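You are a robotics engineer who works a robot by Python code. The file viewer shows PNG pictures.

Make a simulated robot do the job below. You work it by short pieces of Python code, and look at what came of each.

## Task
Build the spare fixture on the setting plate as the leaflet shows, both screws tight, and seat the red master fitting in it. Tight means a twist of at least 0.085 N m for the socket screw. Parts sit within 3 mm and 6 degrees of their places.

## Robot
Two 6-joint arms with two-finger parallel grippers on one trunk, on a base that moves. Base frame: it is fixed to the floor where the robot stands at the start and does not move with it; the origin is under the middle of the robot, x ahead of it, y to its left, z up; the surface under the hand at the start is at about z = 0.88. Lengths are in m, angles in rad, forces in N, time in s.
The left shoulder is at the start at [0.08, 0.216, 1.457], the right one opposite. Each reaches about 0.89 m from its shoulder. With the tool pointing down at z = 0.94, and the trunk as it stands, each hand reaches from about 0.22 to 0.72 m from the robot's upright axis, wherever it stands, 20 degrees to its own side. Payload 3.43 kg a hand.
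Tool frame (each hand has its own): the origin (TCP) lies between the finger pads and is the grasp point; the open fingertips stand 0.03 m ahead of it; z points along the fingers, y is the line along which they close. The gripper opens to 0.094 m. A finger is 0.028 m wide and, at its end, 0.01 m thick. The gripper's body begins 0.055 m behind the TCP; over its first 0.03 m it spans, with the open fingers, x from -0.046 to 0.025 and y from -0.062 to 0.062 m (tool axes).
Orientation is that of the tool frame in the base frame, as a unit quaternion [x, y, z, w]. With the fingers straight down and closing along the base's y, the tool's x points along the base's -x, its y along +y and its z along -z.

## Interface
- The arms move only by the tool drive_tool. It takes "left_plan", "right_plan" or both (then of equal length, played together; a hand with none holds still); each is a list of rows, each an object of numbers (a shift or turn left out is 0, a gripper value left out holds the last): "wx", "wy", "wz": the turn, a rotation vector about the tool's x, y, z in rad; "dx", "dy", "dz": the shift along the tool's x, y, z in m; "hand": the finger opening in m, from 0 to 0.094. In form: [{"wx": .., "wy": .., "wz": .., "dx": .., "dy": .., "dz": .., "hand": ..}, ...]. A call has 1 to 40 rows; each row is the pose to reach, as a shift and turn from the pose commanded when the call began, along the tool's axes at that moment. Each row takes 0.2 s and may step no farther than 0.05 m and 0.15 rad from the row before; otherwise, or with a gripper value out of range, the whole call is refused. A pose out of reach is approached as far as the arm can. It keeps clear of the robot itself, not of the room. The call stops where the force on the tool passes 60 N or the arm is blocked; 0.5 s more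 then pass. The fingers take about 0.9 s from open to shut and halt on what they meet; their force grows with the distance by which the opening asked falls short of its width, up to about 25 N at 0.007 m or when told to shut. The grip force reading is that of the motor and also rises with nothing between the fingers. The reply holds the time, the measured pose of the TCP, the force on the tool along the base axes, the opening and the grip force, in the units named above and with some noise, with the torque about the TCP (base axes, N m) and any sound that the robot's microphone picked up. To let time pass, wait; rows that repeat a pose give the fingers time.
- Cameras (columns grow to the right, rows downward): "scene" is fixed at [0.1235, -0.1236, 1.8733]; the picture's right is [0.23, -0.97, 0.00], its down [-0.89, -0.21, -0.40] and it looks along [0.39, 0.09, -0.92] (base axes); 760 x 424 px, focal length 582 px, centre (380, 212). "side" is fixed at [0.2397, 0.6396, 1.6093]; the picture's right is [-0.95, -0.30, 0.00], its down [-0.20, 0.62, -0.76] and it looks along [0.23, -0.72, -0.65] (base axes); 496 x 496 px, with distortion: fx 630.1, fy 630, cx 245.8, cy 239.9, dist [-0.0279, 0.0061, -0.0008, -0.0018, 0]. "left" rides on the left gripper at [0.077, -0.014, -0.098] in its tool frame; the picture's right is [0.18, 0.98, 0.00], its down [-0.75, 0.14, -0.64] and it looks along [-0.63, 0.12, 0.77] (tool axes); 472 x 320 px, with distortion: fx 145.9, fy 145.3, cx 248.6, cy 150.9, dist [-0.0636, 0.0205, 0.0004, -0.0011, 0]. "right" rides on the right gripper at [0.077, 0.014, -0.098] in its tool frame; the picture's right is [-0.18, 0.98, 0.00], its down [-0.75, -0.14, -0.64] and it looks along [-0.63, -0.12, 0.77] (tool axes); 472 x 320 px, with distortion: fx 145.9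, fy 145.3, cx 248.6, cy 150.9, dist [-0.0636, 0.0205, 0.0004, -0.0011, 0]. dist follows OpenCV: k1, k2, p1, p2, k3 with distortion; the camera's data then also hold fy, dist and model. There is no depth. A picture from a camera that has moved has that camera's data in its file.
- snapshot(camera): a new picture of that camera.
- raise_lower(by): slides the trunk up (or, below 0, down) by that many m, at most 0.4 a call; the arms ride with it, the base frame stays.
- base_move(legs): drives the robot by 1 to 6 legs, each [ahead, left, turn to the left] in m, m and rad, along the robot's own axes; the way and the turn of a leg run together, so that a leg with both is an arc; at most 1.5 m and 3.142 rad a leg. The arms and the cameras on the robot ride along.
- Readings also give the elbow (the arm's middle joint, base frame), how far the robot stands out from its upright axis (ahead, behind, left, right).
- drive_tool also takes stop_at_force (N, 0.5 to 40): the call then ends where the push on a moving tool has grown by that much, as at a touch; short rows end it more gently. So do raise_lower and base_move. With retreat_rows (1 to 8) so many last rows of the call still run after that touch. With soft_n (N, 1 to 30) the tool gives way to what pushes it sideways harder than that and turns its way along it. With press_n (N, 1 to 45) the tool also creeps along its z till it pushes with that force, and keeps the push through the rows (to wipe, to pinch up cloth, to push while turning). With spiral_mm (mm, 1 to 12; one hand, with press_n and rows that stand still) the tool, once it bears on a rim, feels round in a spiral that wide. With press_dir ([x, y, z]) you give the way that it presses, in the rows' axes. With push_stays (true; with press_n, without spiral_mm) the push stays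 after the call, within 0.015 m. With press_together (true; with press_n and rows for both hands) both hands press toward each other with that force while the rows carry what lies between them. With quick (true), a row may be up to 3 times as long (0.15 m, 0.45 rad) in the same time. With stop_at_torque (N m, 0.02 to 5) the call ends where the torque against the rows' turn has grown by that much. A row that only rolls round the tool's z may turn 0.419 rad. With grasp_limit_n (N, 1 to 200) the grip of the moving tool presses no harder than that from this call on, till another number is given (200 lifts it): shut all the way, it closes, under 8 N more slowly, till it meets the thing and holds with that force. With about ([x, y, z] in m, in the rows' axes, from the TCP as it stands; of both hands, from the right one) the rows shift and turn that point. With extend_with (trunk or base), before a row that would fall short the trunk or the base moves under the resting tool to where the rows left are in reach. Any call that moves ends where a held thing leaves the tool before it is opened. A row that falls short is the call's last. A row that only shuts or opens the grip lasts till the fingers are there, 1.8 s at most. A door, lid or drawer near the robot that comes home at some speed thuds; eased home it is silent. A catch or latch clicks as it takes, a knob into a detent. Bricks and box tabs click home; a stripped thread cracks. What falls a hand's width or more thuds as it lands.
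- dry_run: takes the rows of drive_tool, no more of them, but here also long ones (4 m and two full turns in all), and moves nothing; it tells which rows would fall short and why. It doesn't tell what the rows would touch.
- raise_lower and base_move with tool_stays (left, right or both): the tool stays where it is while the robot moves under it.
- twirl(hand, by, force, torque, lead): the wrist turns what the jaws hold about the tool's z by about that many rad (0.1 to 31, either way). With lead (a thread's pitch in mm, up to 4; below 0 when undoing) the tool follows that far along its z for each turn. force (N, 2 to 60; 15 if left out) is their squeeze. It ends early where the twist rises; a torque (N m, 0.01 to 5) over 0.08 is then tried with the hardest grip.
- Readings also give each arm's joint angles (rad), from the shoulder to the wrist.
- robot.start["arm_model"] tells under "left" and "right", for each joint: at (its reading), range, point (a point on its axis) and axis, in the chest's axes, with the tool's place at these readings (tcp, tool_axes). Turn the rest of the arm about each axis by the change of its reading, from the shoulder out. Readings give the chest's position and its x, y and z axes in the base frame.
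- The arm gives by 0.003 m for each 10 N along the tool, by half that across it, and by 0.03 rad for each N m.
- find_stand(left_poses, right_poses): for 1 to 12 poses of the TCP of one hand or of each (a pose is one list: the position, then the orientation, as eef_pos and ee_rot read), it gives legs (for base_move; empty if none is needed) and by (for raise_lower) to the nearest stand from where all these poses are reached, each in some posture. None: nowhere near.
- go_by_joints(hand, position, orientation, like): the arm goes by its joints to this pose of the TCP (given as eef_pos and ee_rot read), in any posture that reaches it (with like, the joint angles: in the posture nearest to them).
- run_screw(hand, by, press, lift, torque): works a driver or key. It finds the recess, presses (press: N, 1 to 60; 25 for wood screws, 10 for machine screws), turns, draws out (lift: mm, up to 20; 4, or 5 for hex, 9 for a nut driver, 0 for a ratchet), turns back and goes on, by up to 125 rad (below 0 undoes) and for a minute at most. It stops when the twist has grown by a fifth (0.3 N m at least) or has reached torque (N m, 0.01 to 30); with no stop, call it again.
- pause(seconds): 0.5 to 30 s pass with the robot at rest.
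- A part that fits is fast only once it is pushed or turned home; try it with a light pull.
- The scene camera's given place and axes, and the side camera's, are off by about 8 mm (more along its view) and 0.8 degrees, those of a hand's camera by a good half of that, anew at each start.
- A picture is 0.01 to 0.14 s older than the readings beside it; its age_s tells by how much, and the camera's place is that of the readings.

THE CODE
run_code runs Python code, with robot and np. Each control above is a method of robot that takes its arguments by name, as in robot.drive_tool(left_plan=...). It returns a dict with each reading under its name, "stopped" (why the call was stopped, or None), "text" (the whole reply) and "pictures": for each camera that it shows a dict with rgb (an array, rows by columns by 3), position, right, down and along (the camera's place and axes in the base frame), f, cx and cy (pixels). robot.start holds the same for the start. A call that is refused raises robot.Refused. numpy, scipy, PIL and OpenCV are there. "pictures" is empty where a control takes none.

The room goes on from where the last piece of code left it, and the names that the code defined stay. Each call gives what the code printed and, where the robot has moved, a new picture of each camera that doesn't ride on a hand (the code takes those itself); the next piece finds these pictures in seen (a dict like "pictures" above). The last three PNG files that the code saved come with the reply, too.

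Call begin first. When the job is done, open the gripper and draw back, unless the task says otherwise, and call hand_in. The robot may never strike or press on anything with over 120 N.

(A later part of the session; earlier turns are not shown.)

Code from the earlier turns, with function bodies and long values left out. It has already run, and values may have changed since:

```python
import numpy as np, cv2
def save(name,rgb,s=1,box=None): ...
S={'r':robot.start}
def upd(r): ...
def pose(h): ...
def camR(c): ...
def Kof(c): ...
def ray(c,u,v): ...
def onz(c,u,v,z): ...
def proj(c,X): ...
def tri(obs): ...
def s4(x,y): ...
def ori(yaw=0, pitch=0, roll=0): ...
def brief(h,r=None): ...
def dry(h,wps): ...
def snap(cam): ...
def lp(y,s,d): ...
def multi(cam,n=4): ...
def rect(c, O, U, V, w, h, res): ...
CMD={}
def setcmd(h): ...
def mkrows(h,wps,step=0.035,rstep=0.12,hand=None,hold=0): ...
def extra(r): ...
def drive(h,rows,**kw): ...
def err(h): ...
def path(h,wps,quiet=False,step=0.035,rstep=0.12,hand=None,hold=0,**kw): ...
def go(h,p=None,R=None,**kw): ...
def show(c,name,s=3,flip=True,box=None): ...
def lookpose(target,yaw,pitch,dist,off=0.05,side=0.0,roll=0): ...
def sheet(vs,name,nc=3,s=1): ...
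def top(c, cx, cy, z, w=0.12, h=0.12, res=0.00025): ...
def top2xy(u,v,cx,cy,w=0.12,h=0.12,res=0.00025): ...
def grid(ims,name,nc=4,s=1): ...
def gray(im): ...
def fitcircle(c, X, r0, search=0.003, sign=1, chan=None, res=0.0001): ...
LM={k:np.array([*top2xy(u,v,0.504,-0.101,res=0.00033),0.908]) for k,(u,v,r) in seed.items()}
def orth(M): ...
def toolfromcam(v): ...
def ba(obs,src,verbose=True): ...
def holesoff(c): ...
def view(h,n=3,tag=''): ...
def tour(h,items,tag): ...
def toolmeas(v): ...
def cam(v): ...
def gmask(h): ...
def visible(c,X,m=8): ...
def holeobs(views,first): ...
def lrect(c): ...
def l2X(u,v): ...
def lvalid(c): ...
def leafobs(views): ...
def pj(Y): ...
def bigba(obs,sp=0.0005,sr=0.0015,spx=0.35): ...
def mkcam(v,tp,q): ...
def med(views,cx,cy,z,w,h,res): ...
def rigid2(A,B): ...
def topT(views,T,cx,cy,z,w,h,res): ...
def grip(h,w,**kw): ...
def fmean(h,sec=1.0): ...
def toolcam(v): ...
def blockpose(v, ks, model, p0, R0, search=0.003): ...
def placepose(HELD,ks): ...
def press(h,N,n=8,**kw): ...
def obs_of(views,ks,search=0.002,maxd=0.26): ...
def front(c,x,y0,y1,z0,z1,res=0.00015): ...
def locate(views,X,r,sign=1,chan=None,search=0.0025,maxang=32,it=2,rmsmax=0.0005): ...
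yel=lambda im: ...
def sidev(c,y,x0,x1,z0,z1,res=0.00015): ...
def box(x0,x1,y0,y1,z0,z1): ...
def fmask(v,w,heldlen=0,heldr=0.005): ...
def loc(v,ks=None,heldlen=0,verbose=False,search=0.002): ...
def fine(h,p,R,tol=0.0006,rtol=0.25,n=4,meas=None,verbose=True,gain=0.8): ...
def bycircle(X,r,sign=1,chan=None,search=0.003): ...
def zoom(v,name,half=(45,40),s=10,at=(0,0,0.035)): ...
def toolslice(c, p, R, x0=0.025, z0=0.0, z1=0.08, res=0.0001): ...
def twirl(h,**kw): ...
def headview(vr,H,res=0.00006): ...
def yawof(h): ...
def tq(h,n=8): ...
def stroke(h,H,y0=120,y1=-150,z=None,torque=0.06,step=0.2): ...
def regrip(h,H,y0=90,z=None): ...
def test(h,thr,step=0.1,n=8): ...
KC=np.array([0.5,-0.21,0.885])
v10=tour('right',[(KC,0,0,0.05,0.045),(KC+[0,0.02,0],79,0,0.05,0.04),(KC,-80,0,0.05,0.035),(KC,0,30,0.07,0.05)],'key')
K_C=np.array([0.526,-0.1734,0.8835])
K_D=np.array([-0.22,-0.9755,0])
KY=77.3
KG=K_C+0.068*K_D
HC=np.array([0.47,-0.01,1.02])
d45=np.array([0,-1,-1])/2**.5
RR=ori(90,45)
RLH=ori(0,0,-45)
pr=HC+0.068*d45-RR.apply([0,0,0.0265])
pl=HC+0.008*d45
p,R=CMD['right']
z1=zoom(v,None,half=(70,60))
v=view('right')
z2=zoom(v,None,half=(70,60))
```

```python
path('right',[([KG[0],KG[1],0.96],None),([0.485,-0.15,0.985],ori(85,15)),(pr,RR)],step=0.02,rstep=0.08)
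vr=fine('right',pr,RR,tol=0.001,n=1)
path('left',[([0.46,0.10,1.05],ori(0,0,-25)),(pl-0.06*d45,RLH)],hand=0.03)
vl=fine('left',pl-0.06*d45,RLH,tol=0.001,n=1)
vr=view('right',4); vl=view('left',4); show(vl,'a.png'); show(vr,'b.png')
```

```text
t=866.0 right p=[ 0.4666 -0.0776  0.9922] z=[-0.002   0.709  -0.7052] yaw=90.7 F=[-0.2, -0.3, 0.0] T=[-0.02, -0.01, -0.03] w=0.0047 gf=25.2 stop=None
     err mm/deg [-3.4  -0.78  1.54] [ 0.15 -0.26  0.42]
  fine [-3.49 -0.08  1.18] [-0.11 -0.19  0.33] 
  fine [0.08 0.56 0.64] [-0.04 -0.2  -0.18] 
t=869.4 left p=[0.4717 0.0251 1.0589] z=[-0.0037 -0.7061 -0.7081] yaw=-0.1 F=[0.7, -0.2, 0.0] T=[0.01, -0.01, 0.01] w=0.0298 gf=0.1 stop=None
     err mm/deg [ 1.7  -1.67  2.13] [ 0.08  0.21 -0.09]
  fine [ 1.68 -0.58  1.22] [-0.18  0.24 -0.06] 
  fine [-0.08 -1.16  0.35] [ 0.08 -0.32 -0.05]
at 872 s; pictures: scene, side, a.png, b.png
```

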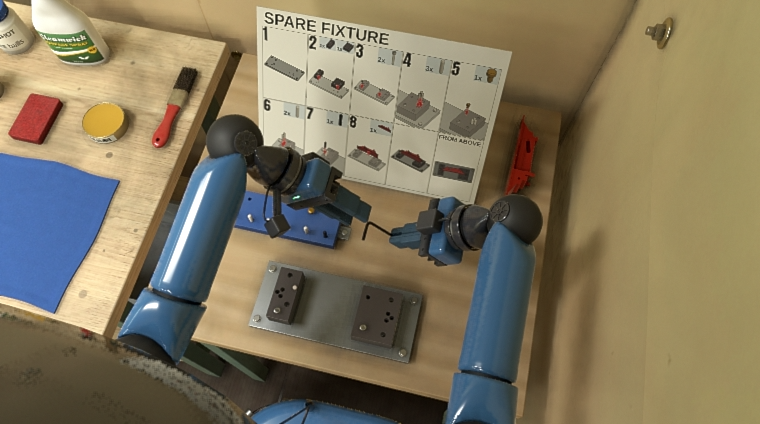

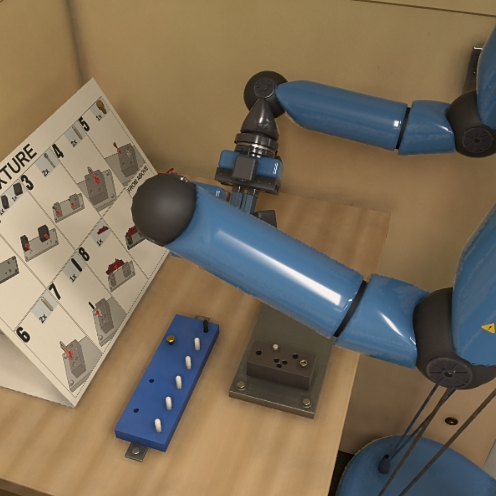

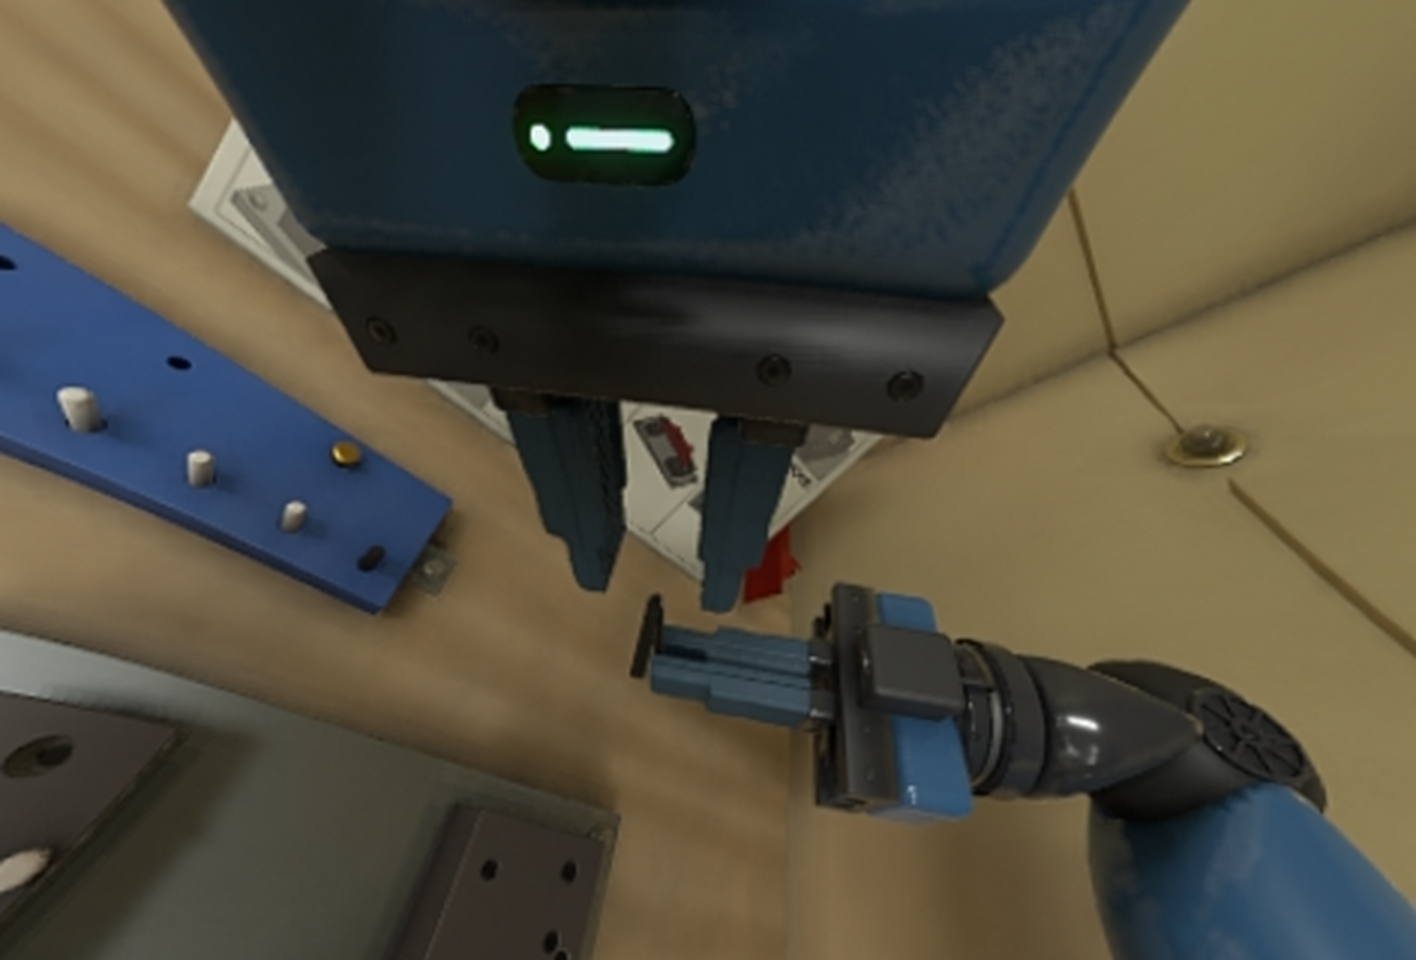

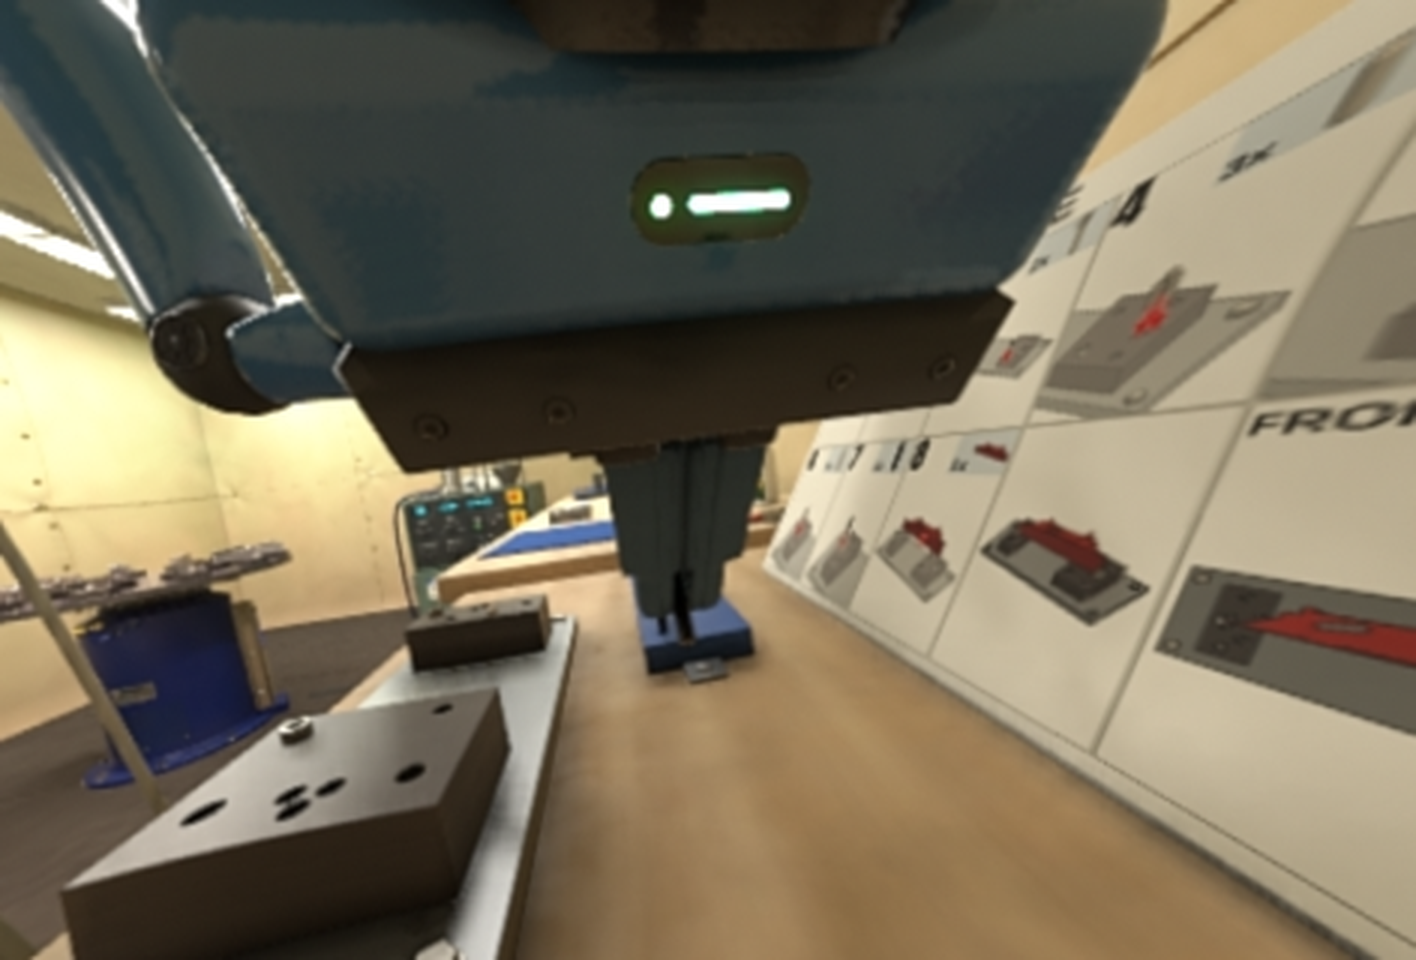

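```python
def overlay(c,lines,name=None,cen=None,half=(45,40),s=10,flip=True):
    u,w=proj(c,cen if cen is not None else np.mean([l for L in lines for l in L],0))[0]; u=int(u);w=int(w)
    Hh,Ww=c['rgb'].shape[:2]
    u=min(max(u,half[0]),Ww-half[0]); w=min(max(w,half[1]),Hh-half[1])
    a=cv2.resize(c['rgb'][w-half[1]:w+half[1],u-half[0]:u+half[0]],None,fx=s,fy=s,interpolation=cv2.INTER_CUBIC)
    for L in lines:
        L=np.array(L); pts_=np.vstack([np.linspace(L[i],L[i+1],8) for i in range(len(L)-1)]) if len(L)>1 else L
        q=(proj(c,pts_)-[u-half[0],w-half[1]]+.5)*s-.5
        if len(L)>1: cv2.polylines(a,[np.round(q).astype(np.int32)],False,(0,255,0),1,cv2.LINE_AA)
        else: cv2.circle(a,tuple(np.round(q[0]).astype(int)),3,(0,255,0),1)
    if flip: a=np.ascontiguousarray(a[::-1,::-1])
    if name: save(name,a)
    return a
KEYR=np.array([[0.0228,0,0.0268],[-0.068,0,0.0268],[-0.068,0.0325,0.0268]])
def keyworld(vr): p,R=toolmeas(vr); return p+R.apply(KEYR)
KW=keyworld(vr); print(KW)
a1=overlay(cam(vl),[KW],half=(35,35),s=10)
print(dry('left',[(pl,RLH)]))
go('left',pl-0.02*d45,RLH,step=0.004,stop_at_force=3)
vr=view('right',4); vl=view('left',4); KW=keyworld(vr); p,R=toolmeas(vl); print(R.inv().apply(KW-p)*1000)
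a2=overlay(cam(vl),[KW],half=(35,35),s=10); grid([a1,a2],'a.png',2)
```

```text
[[ 0.4702 -0.0735  0.9562]
 [ 0.4701 -0.0092  1.0204]
 [ 0.4376 -0.0091  1.0203]]
every row is in reach
t=874.3 left p=[ 0.4689 -0.0026  1.0278] z=[-0.0045 -0.7074 -0.7068] yaw=-0.2 F=[0.7, -0.4, 0.3] T=[-0.01, -0.01, -0.01] w=0.0298 gf=0.1 stop=None
     err mm/deg [-1.1  -1.09 -0.69] [-0.03  0.17 -0.19]
[[ -1.8828   0.6941 100.4878]
 [ -1.4469   0.6569   9.6889]
 [ 31.0524   0.792    9.8449]]
at 875 s; pictures: scene, side, a.png
```

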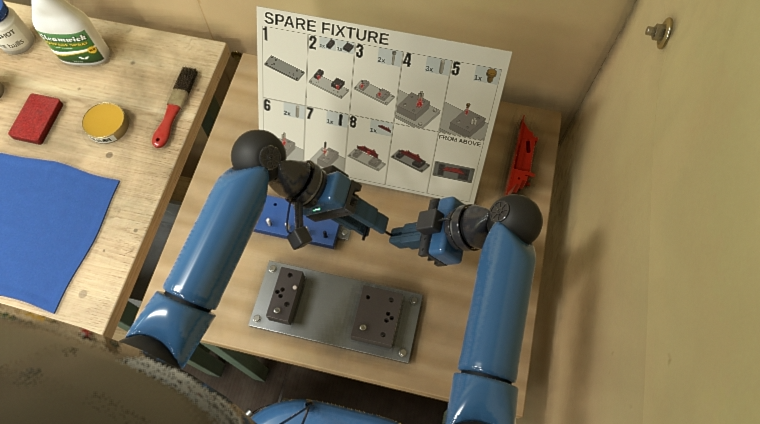

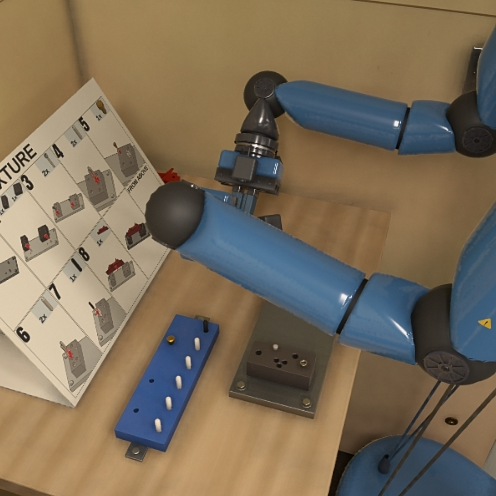

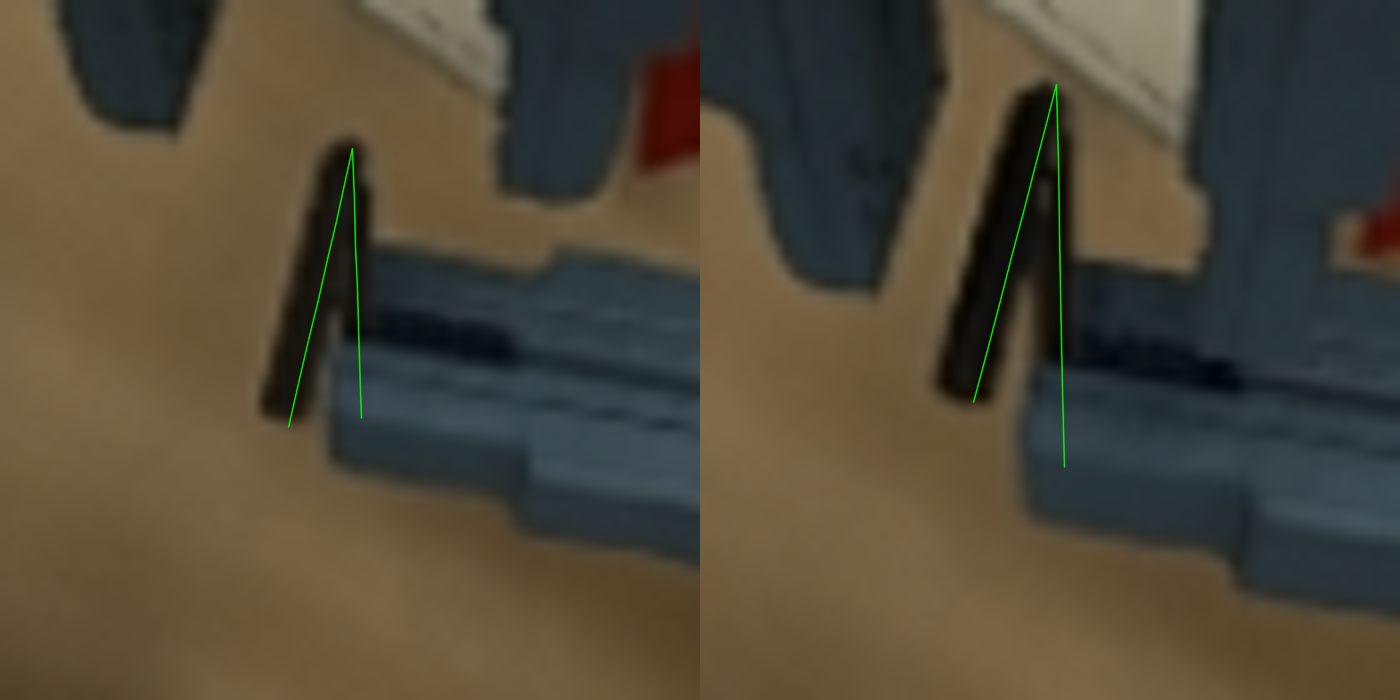

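```python
CMD['left']=toolmeas(vl); p,R=CMD['left']
go('left',p+R.apply([-0.0012,0.0012,0.012]),R,step=0.003,stop_at_force=3)
vr=view('right',4); vl=view('left',4); KW=keyworld(vr); p,R=toolmeas(vl); print(R.inv().apply(KW-p)*1000)
a1=overlay(cam(vl),[KW,[p+R.apply(q) for q in ([0,0,0.088],[0,0,-0.002],[0.0325,0,-0.002])]],half=(35,35),s=10)
save('a.png',a1)
```

```text
t=876.8 left p=[ 0.4678 -0.0103  1.0176] z=[-0.0045 -0.7074 -0.7068] yaw=-0.2 F=[0.6, 0.1, -0.2] T=[-0.02, 0.05, 0.0] w=0.0298 gf=0.1 stop=None
     err mm/deg [-2.02  0.16 -0.76] [0.04 0.   0.01]
[[-1.696  -1.3231 88.8325]
 [-1.3051 -1.3201 -1.9667]
 [31.1942 -1.1653 -1.8268]]
at 878 s; pictures: scene, side, a.png
```

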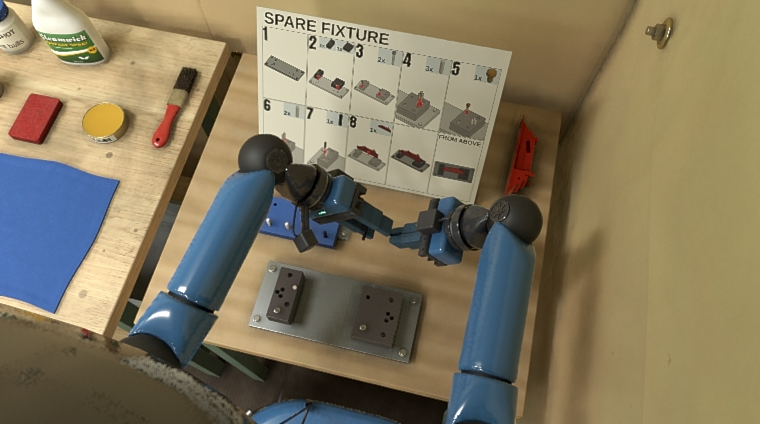

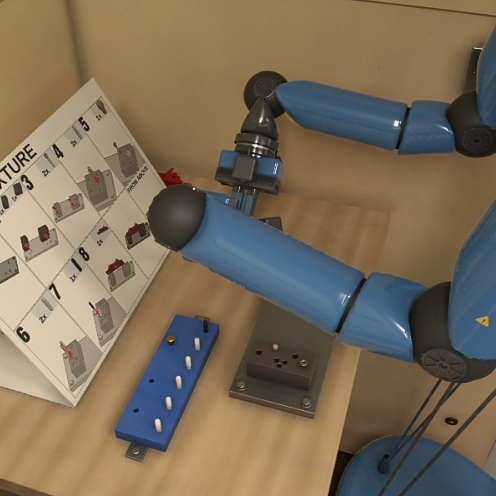

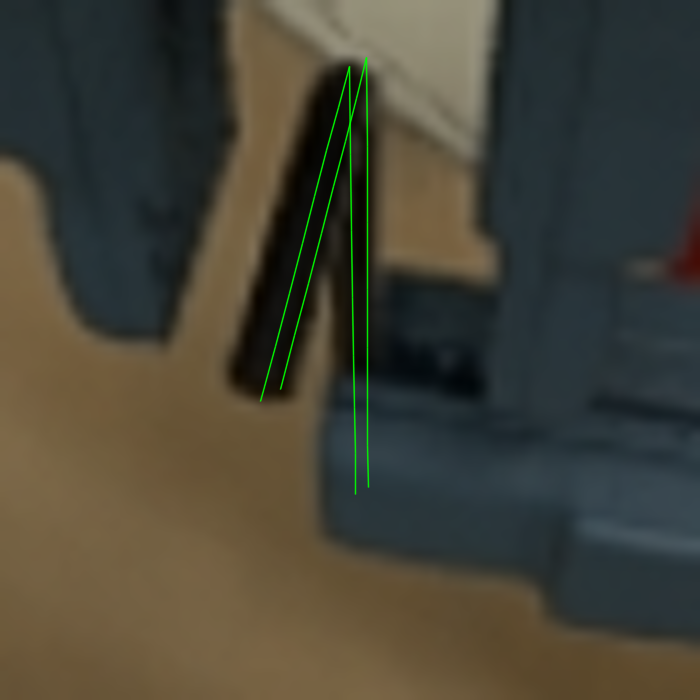

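```python
HO_L=toolmeas(vl); HO_R=toolmeas(vr)
grip('left',0.012); grip('left',0.0); print(fmean('left'),S['r']['right_contact_force'],S['r']['right_grip_width'])
if 0.003<S['r']['left_grip_width']<0.0065:
    grip('right',0.03)
    p,R=CMD['right']; go('right',p-R.apply([0,0,0.04]),R,step=0.008,stop_at_force=4)
    grip('right',0.094); brief('left')
vl=view('left',4); p,R=toolmeas(vl)
overlay(cam(vl),[[p+R.apply(q) for q in ([0,0,0.088],[0,0,-0.002],[0.0325,0,-0.002])]],'a.png',half=(35,35),s=10)
```

```text
t=878.6 left p=[ 0.4693 -0.0106  1.0181] z=[-0.0045 -0.7074 -0.7068] yaw=-0.2 F=[-1.2, -0.5, 1.0] T=[-0.01, -0.01, 0.02] w=0.0118 gf=0.0 stop=None
t=879.2 left p=[ 0.4694 -0.0105  1.0178] z=[-0.0045 -0.7074 -0.7068] yaw=-0.2 F=[0.3, 0.9, 0.7] T=[-0.06, -0.02, 0.0] w=0.0082 gf=25.0 stop=None
(array([-0.6,  0.4,  0.1]), array([-0.01,  0.  ,  0.03])) [0.5, -0.4, -1.6] 0.0047
at 881 s; pictures: scene, side, a.png
```

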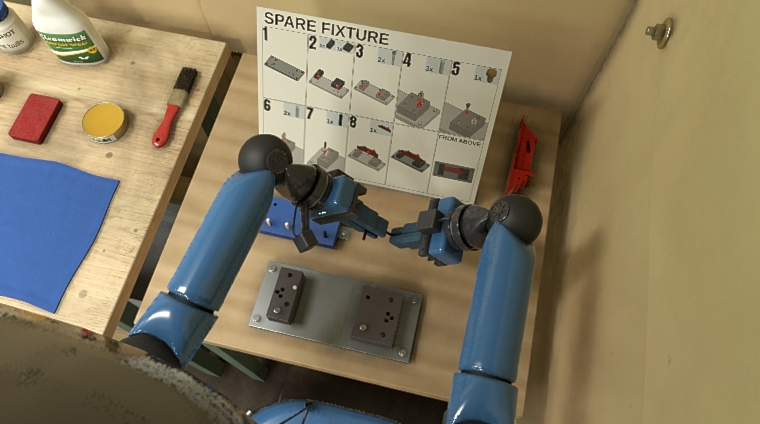

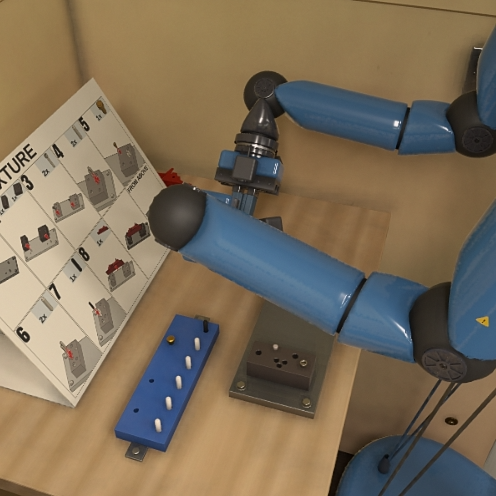

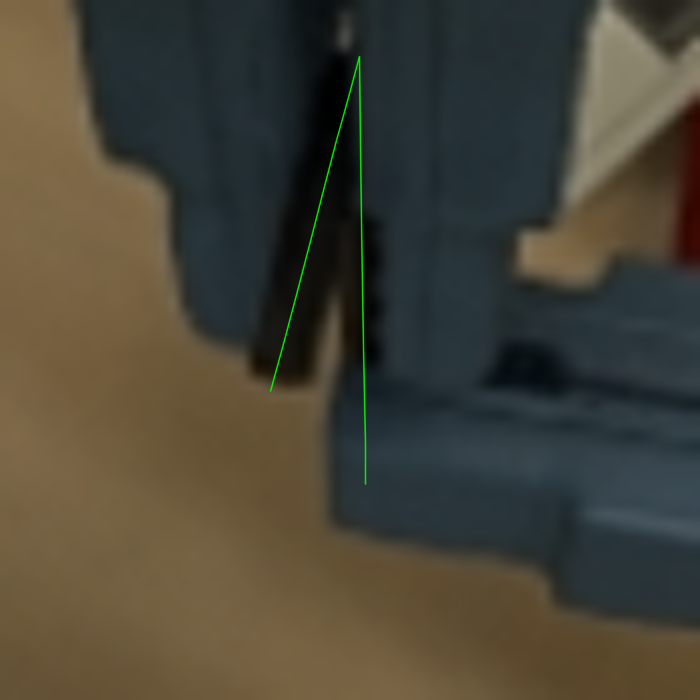

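```python
grip('left',0.022)
p,R=CMD['left']
go('left',p+R.apply([0,0,0.014]),R,step=0.002,stop_at_force=3)
vr=view('right',4); vl=view('left',4); KW=keyworld(vr); p,R=toolmeas(vl); print(R.inv().apply(KW-p)*1000)
a1=overlay(cam(vl),[[p+R.apply(q) for q in ([0,0,0.075],[0,0,-0.016],[0.0325,0,-0.016])]],half=(35,35),s=10)
HO_L=toolmeas(vl); HO_R=toolmeas(vr)
grip('left',0.0); print(fmean('left'),S['r']['right_contact_force'],S['r']['right_grip_width'])
vl=view('left',4); p,R=toolmeas(vl)
a2=overlay(cam(vl),[[p+R.apply(q) for q in ([0,0,0.075],[0,0,-0.016],[0.0325,0,-0.016])]],half=(35,35),s=10)
grid([a1,a2],'a.png',2)
```

```text
t=881.5 left p=[ 0.4698 -0.0103  1.0185] z=[-0.0055 -0.7074 -0.7067] yaw=-0.1 F=[-0.8, -0.3, 0.4] T=[-0.01, 0.0, -0.04] w=0.0222 gf=0.0 stop=None
t=883.6 left p=[ 0.4692 -0.0207  1.009 ] z=[-0.0074 -0.7061 -0.708 ] yaw=-0.2 F=[0.2, -0.7, -0.2] T=[-0.01, 0.01, 0.04] w=0.0222 gf=0.0 stop=None
     err mm/deg [-0.56 -0.33  0.53] [0.14 0.26 0.03]
[[ -0.9243   0.5458  75.1401]
 [ -0.4881   0.4158 -15.6588]
 [ 32.0112   0.5632 -15.5028]]
t=885.4 left p=[ 0.4697 -0.0206  1.0089] z=[-0.0045 -0.7088 -0.7054] yaw=-0.2 F=[0.5, 0.2, 0.5] T=[0.0, 0.01, 0.0] w=0.0081 gf=25.4 stop=None
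(array([ 0.3, -0.2, -1.1]), array([ 0.01, -0.01, -0.01])) [0.5, 0.2, -0.8] 0.0047
at 887 s; pictures: scene, side, a.png
```

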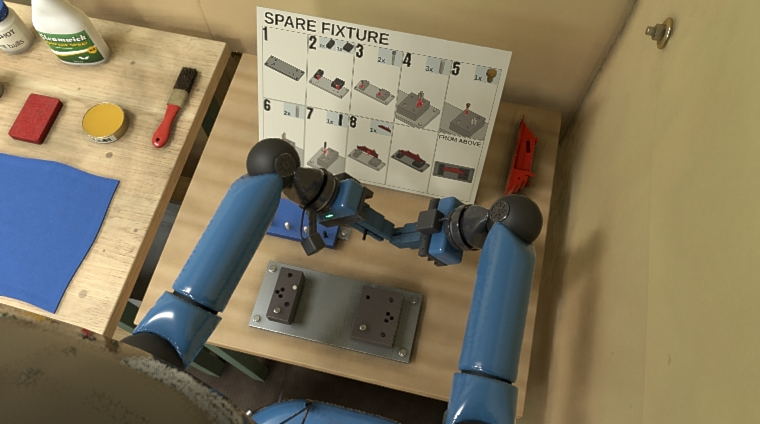

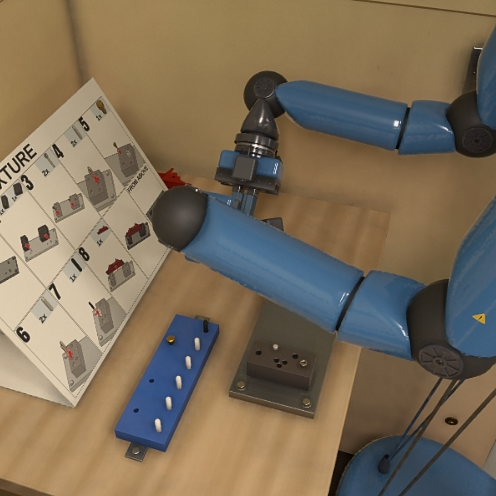

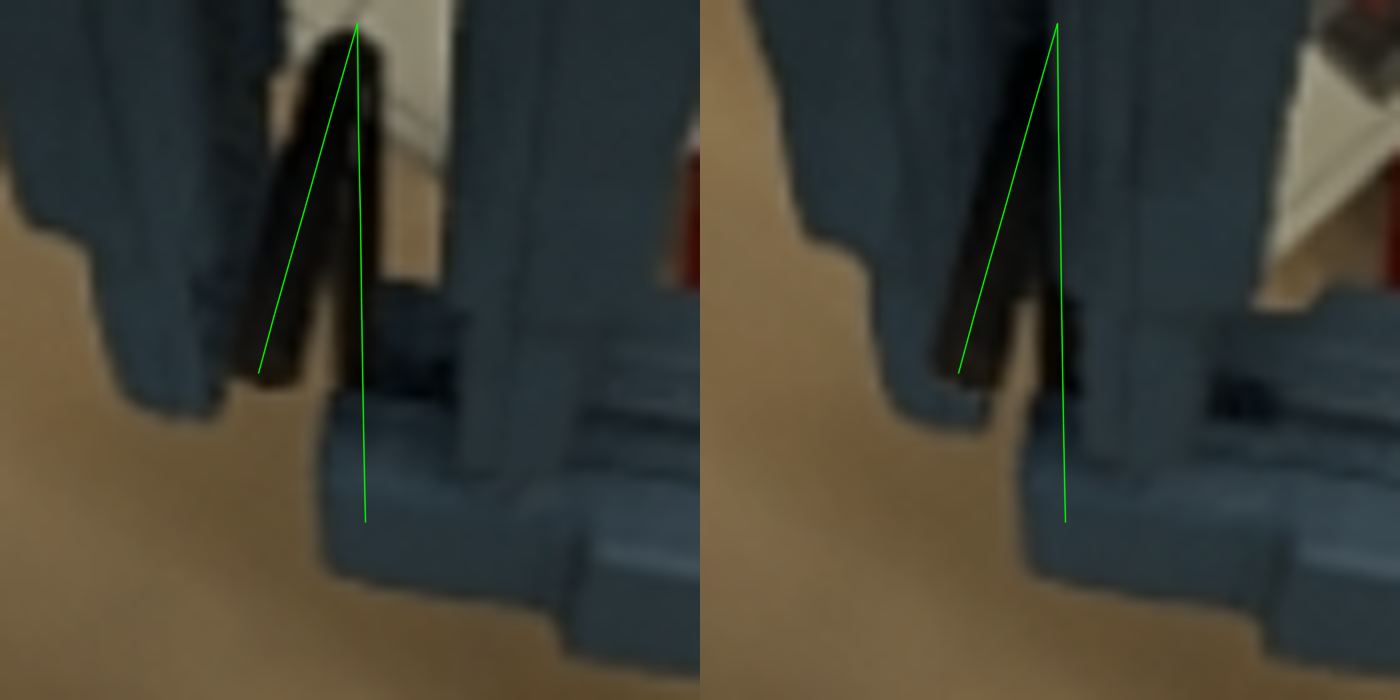

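```python
p,R=CMD['left']
go('left',p-R.apply([0,0,0.002]),R,step=0.001); F=fmean('left'); print(F,S['r']['left_mean force'],S['r']['right_mean force'])
ok=np.linalg.norm(S['r']['left_mean force'])>1.5
go('left',p,R,step=0.001)
if ok:
    grip('right',0.03)
    p,R=CMD['right']; go('right',p-R.apply([0,0,0.04]),R,step=0.008,stop_at_force=4)
    grip('right',0.094); brief('left')
vl=view('left',4); p,R=toolmeas(vl)
overlay(cam(vl),[[p+R.apply(q) for q in ([0,0,0.075],[0,0,-0.016],[0.0325,0,-0.016])]],'a.png',half=(35,35),s=10)
```

```text
t=887.6 left p=[ 0.4699 -0.0199  1.0104] z=[-0.0055 -0.7061 -0.708 ] yaw=-0.1 F=[1.0, -2.2, -1.5] T=[-0.01, -0.03, 0.01] w=0.0082 gf=25.0 stop=None
     err mm/deg [ 0.13 -0.95  0.51] [0.14 0.15 0.07]
(array([-0.5, -2.4, -2. ]), array([ 0.01, -0.04,  0.  ])) [0.35, -2.36, -1.75] [-0.52, 2.43, 2.27]
t=889.3 left p=[ 0.4702 -0.0199  1.0103] z=[-0.0063 -0.7093 -0.7049] yaw=-0.2 F=[-1.4, 0.0, 0.3] T=[-0.04, 0.02, -0.01] w=0.0082 gf=25.9 stop=None
     err mm/deg [0.44 0.47 1.83] [-0.11  0.11 -0.03]
t=890.3 right p=[ 0.47   -0.0779  0.9895] z=[ 0.0032  0.7058 -0.7084] yaw=90.0 F=[-0.5, -1.3, 0.0] T=[0.03, 0.02, 0.02] w=0.0297 gf=0.0 stop=None
t=892.3 right p=[ 0.4707 -0.1048  1.0198] z=[ 0.0068  0.7058 -0.7084] yaw=89.9 F=[0.7, 0.3, 0.8] T=[0.01, -0.04, 0.01] w=0.0297 gf=0.0 stop=None
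     err mm/deg [ 0.81 -0.28  0.2 ] [-0.06 -0.   -0.17]
t=893.3 right p=[ 0.4714 -0.1044  1.02  ] z=[ 0.0021  0.7058 -0.7084] yaw=90.2 F=[-0.8, -0.8, -0.5] T=[0.05, 0.02, 0.02] w=0.094 gf=0.0 stop=None
t=893.3 left p=[ 0.4703 -0.0199  1.0103] z=[-0.0063 -0.7093 -0.7049] yaw=-0.2 F=[-0.6, -1.0, -0.4] T=[0.01, -0.01, 0.02] w=0.0082 gf=25.0 stop=None
at 894 s; pictures: scene, side, a.png
```

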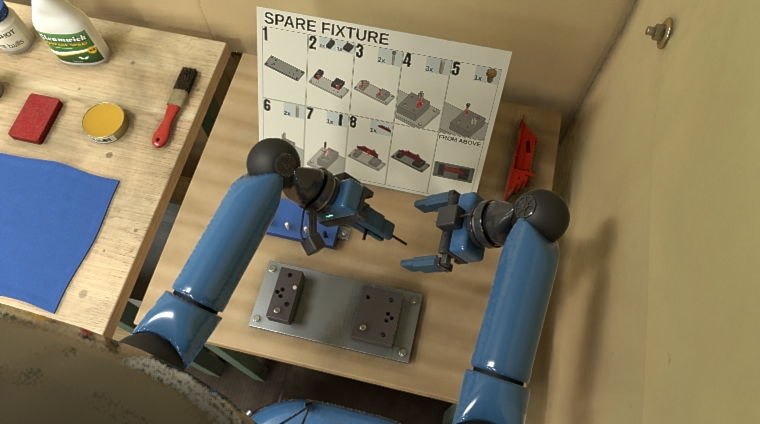

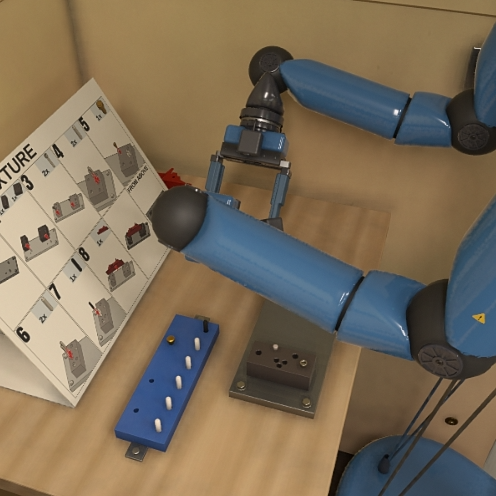

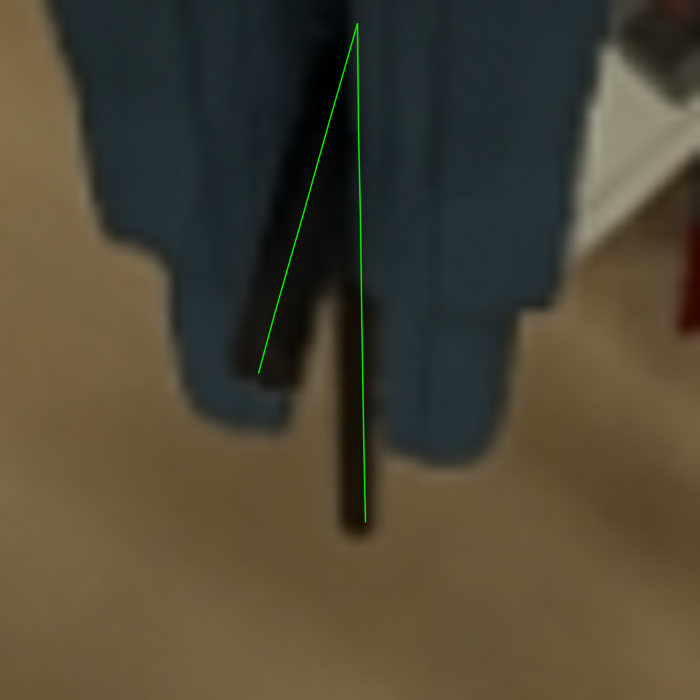

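```python
path('left',[([0.45,0.04,1.025],ori(0,0,-30)),([0.41,0.05,1.015],ori(0))],step=0.02,rstep=0.08)
go('right',[0.41,-0.04,0.985],ori(90,45),quiet=True)
def slice2(c,p,R,ax,x0=0.025,z0=0.0,z1=0.09,res=0.0001):
    return rect(c,p-R.apply(ax)*x0+R.apply([0,0,z0]),R.apply(ax),R.apply([0,0,1]),2*x0,z1-z0,res)
vr=view('right',4); vl=view('left',4); p_,R_=toolmeas(vl); a1=slice2(cam(vr),p_,R_,[-1,0,0])
go('left',None,ori(-90),quiet=True)
vr=view('right',4); vl=view('left',4); p_,R_=toolmeas(vl); a2=slice2(cam(vr),p_,R_,[0,1,0])
go('left',None,ori(0),quiet=True)
grid([a1,a2],'a.png',2)
```

```text
t=896.4 left p=[0.4105 0.0495 1.0162] z=[-0.006  0.002 -1.   ] yaw=0.3 F=[-0.6, -0.4, -0.3] T=[0.02, 0.0, 0.03] w=0.0082 gf=25.5 stop=None
     err mm/deg [ 0.5 -0.5  1.2] [0.11 0.34 0.34]
at 906 s; pictures: scene, side, a.png
```

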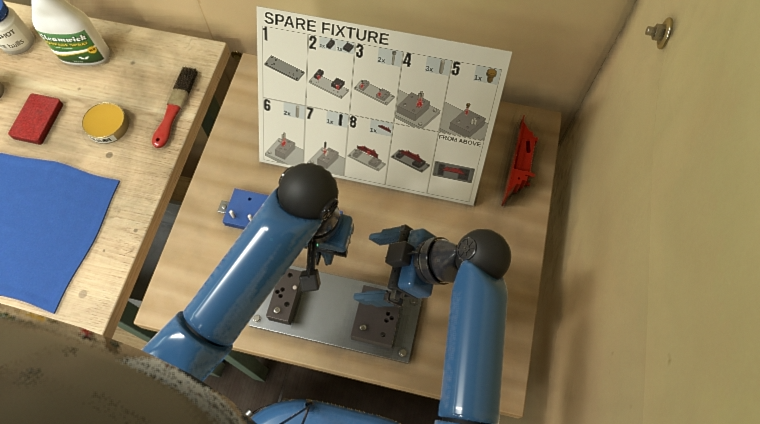

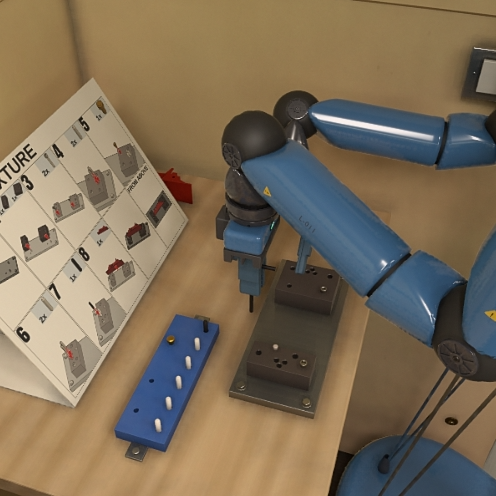

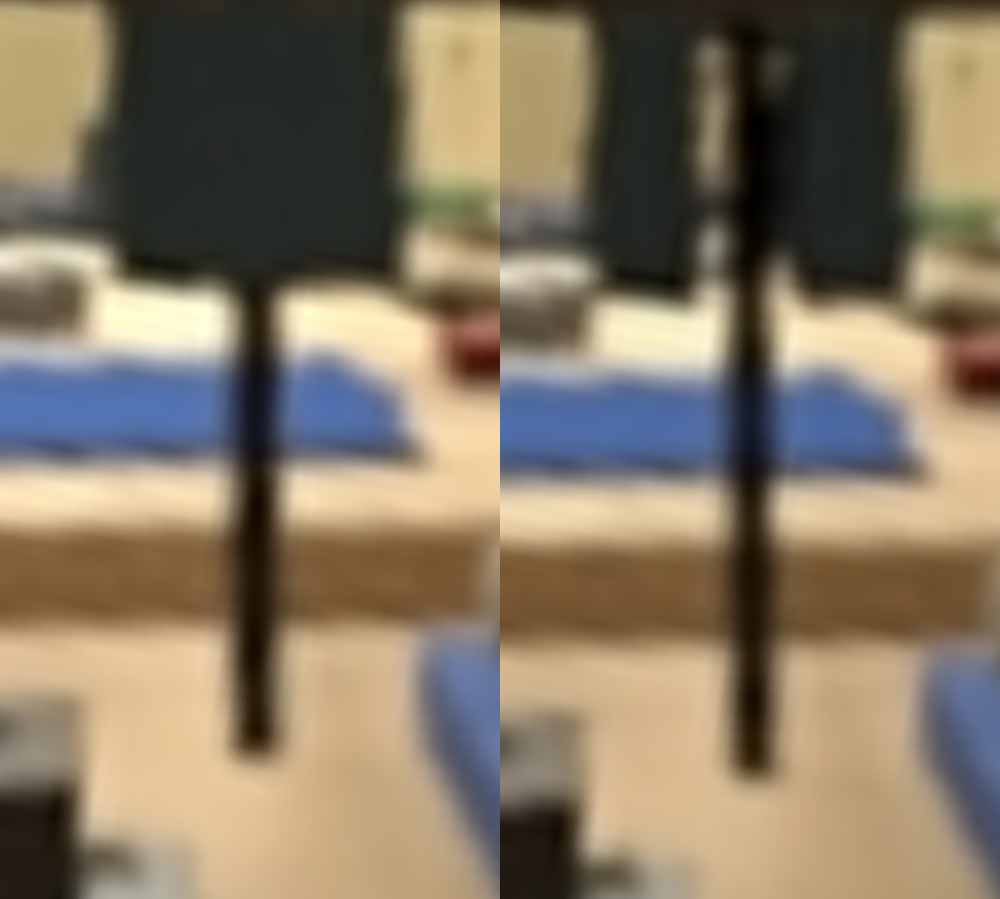

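```python
KL=0.0765; HT=0.9312
go('right',[0.37,-0.075,0.985],ori(90,40),quiet=True)
H=LM['FnS'].copy()
wps=[([H[0],H[1],1.018],ori(30)),([H[0],H[1],HT+KL+0.003],ori(30))]
print(dry('left',wps)); path('left',wps,step=0.02)
v=fine('left',[H[0],H[1],HT+KL+0.003],ori(30),tol=0.0004,meas=lambda v:loc(v,heldlen=0.05))
go('left',[H[0],H[1],HT+KL-0.006],ori(30),step=0.001,stop_at_force=3)
v=view('left'); print((loc(v,heldlen=0.05,verbose=True)[0]-[H[0],H[1],HT+KL])*1000); zoom(v,'a.png',at=(0,0,0.06))
```

```text
every row is in reach
t=908.5 left p=[0.3182 0.1128 1.0121] z=[ 0.0019  0.0005 -1.    ] yaw=30.1 F=[0.0, -0.3, 0.6] T=[-0.03, -0.02, -0.01] w=0.0082 gf=25.2 stop=None
     err mm/deg [0.54 0.46 1.4 ] [ 0.03 -0.11  0.13]
  fine [0.81 1.13 0.65] [ 0.03 -0.08  0.15] 4
  fine [ 0.21 -0.13  0.11] [ 0.03 -0.15  0.14] 4
  >> ["stopped in row 7 (left hand): the force on the tool changed by as much as was asked; the commanded pose now lies on the row's line, as far along as the tool got"]
t=911.8 left p=[0.3164 0.1128 1.0077] z=[ 0.0019  0.0005 -1.    ] yaw=30.1 F=[0.1, -0.6, 0.4] T=[0.0, 0.03, -0.04] w=0.0082 gf=25.2 stop=stopped in row 7 (left hand): the force on the tool changed by as much as was asked; the commanded pose now lies on the row's line, as far along as the tool got
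     err mm/deg [0. 0. 0.] [0. 0. 0.]
  loc ['FwA', 'FwD1', 'FwP1'] rms 0.07 d [-0.09 -0.43  0.  ]
[-1.2217 -0.5799 -0.3415]
at 912 s; pictures: scene, side, a.png
```

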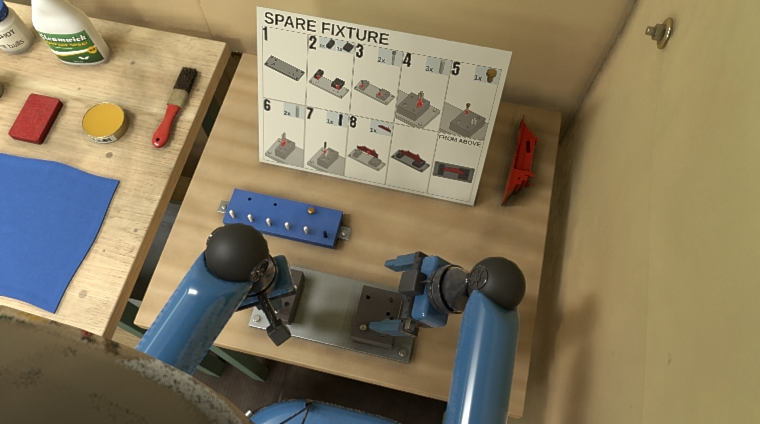

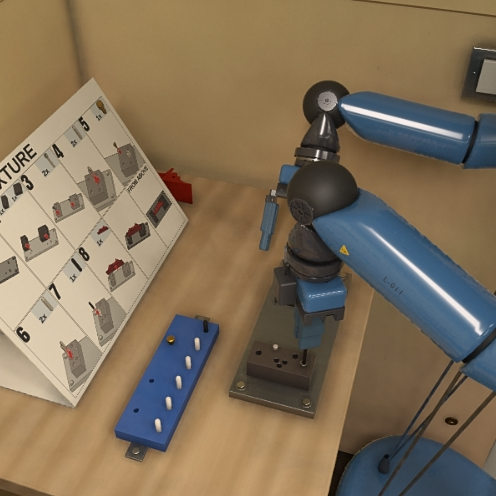

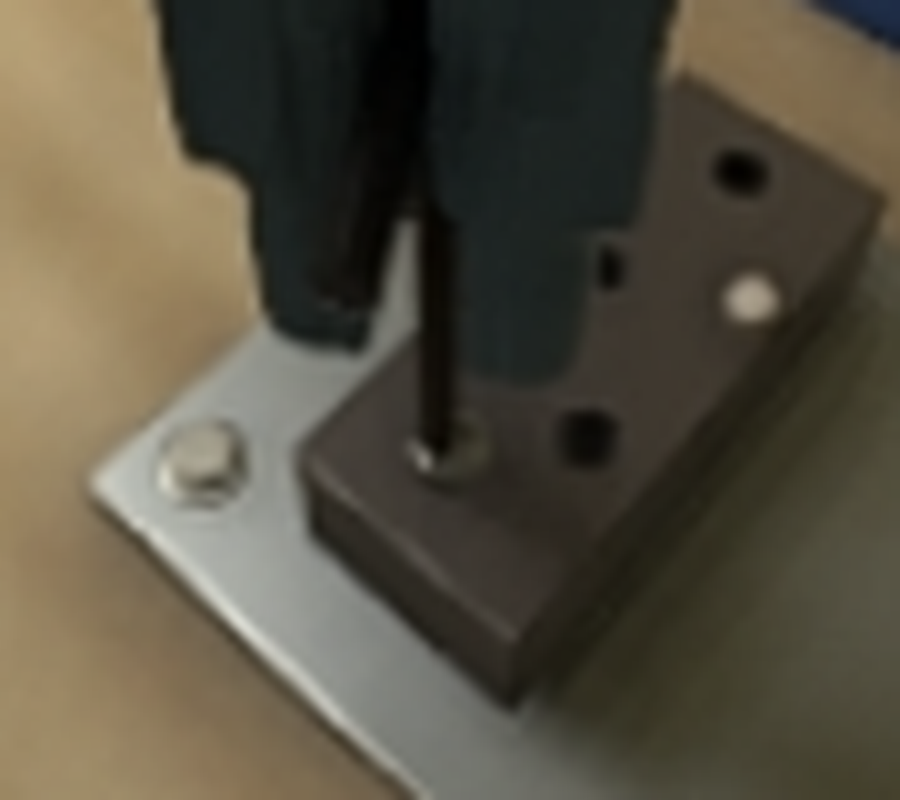

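```python
CMD['left']=loc(v,heldlen=0.05)
A=H+ori(30).apply([0,-0.0006,0])
go('left',[A[0],A[1],HT+KL+0.004],ori(30),quiet=True)
v=fine('left',[A[0],A[1],HT+KL+0.004],ori(30),tol=0.0005,meas=lambda v:loc(v,heldlen=0.05))
r=upd(robot.run_screw(hand='left',by=2.0,press=8,lift=5,torque=0.15)); print(extra(r)); setcmd('left'); brief('left')
v=view('left'); tp=loc(v,heldlen=0.05,verbose=True); print((tp[0]+tp[1].apply([0,0,KL])-[H[0],H[1],HT])*1000); zoom(v,'a.png',at=(0,0,0.06))
```

```text
fine [-0.22  0.6  -0.7 ] [-0.1   0.14 -0.19] 4
  fine [ 0.25 -0.26  0.78] [-0.08  0.13 -0.22] 4
['turned: 1.937']
t=937.0 left p=[0.3218 0.1101 1.0082] z=[-0.0377 -0.0053 -0.9993] yaw=-157.8 F=[0.6, 0.8, -0.7] T=[-0.01, 0.01, 0.01] w=0.0083 gf=25.0 stop=None
  loc ['FnD1', 'FnD2', 'FnP1', 'FnP2', 'FnP3', 'FwA'] rms 0.12 d [-0.27  0.25  0.15]
[ 0.6998 -1.7418 -0.0766]
at 938 s; pictures: scene, side, a.png
```

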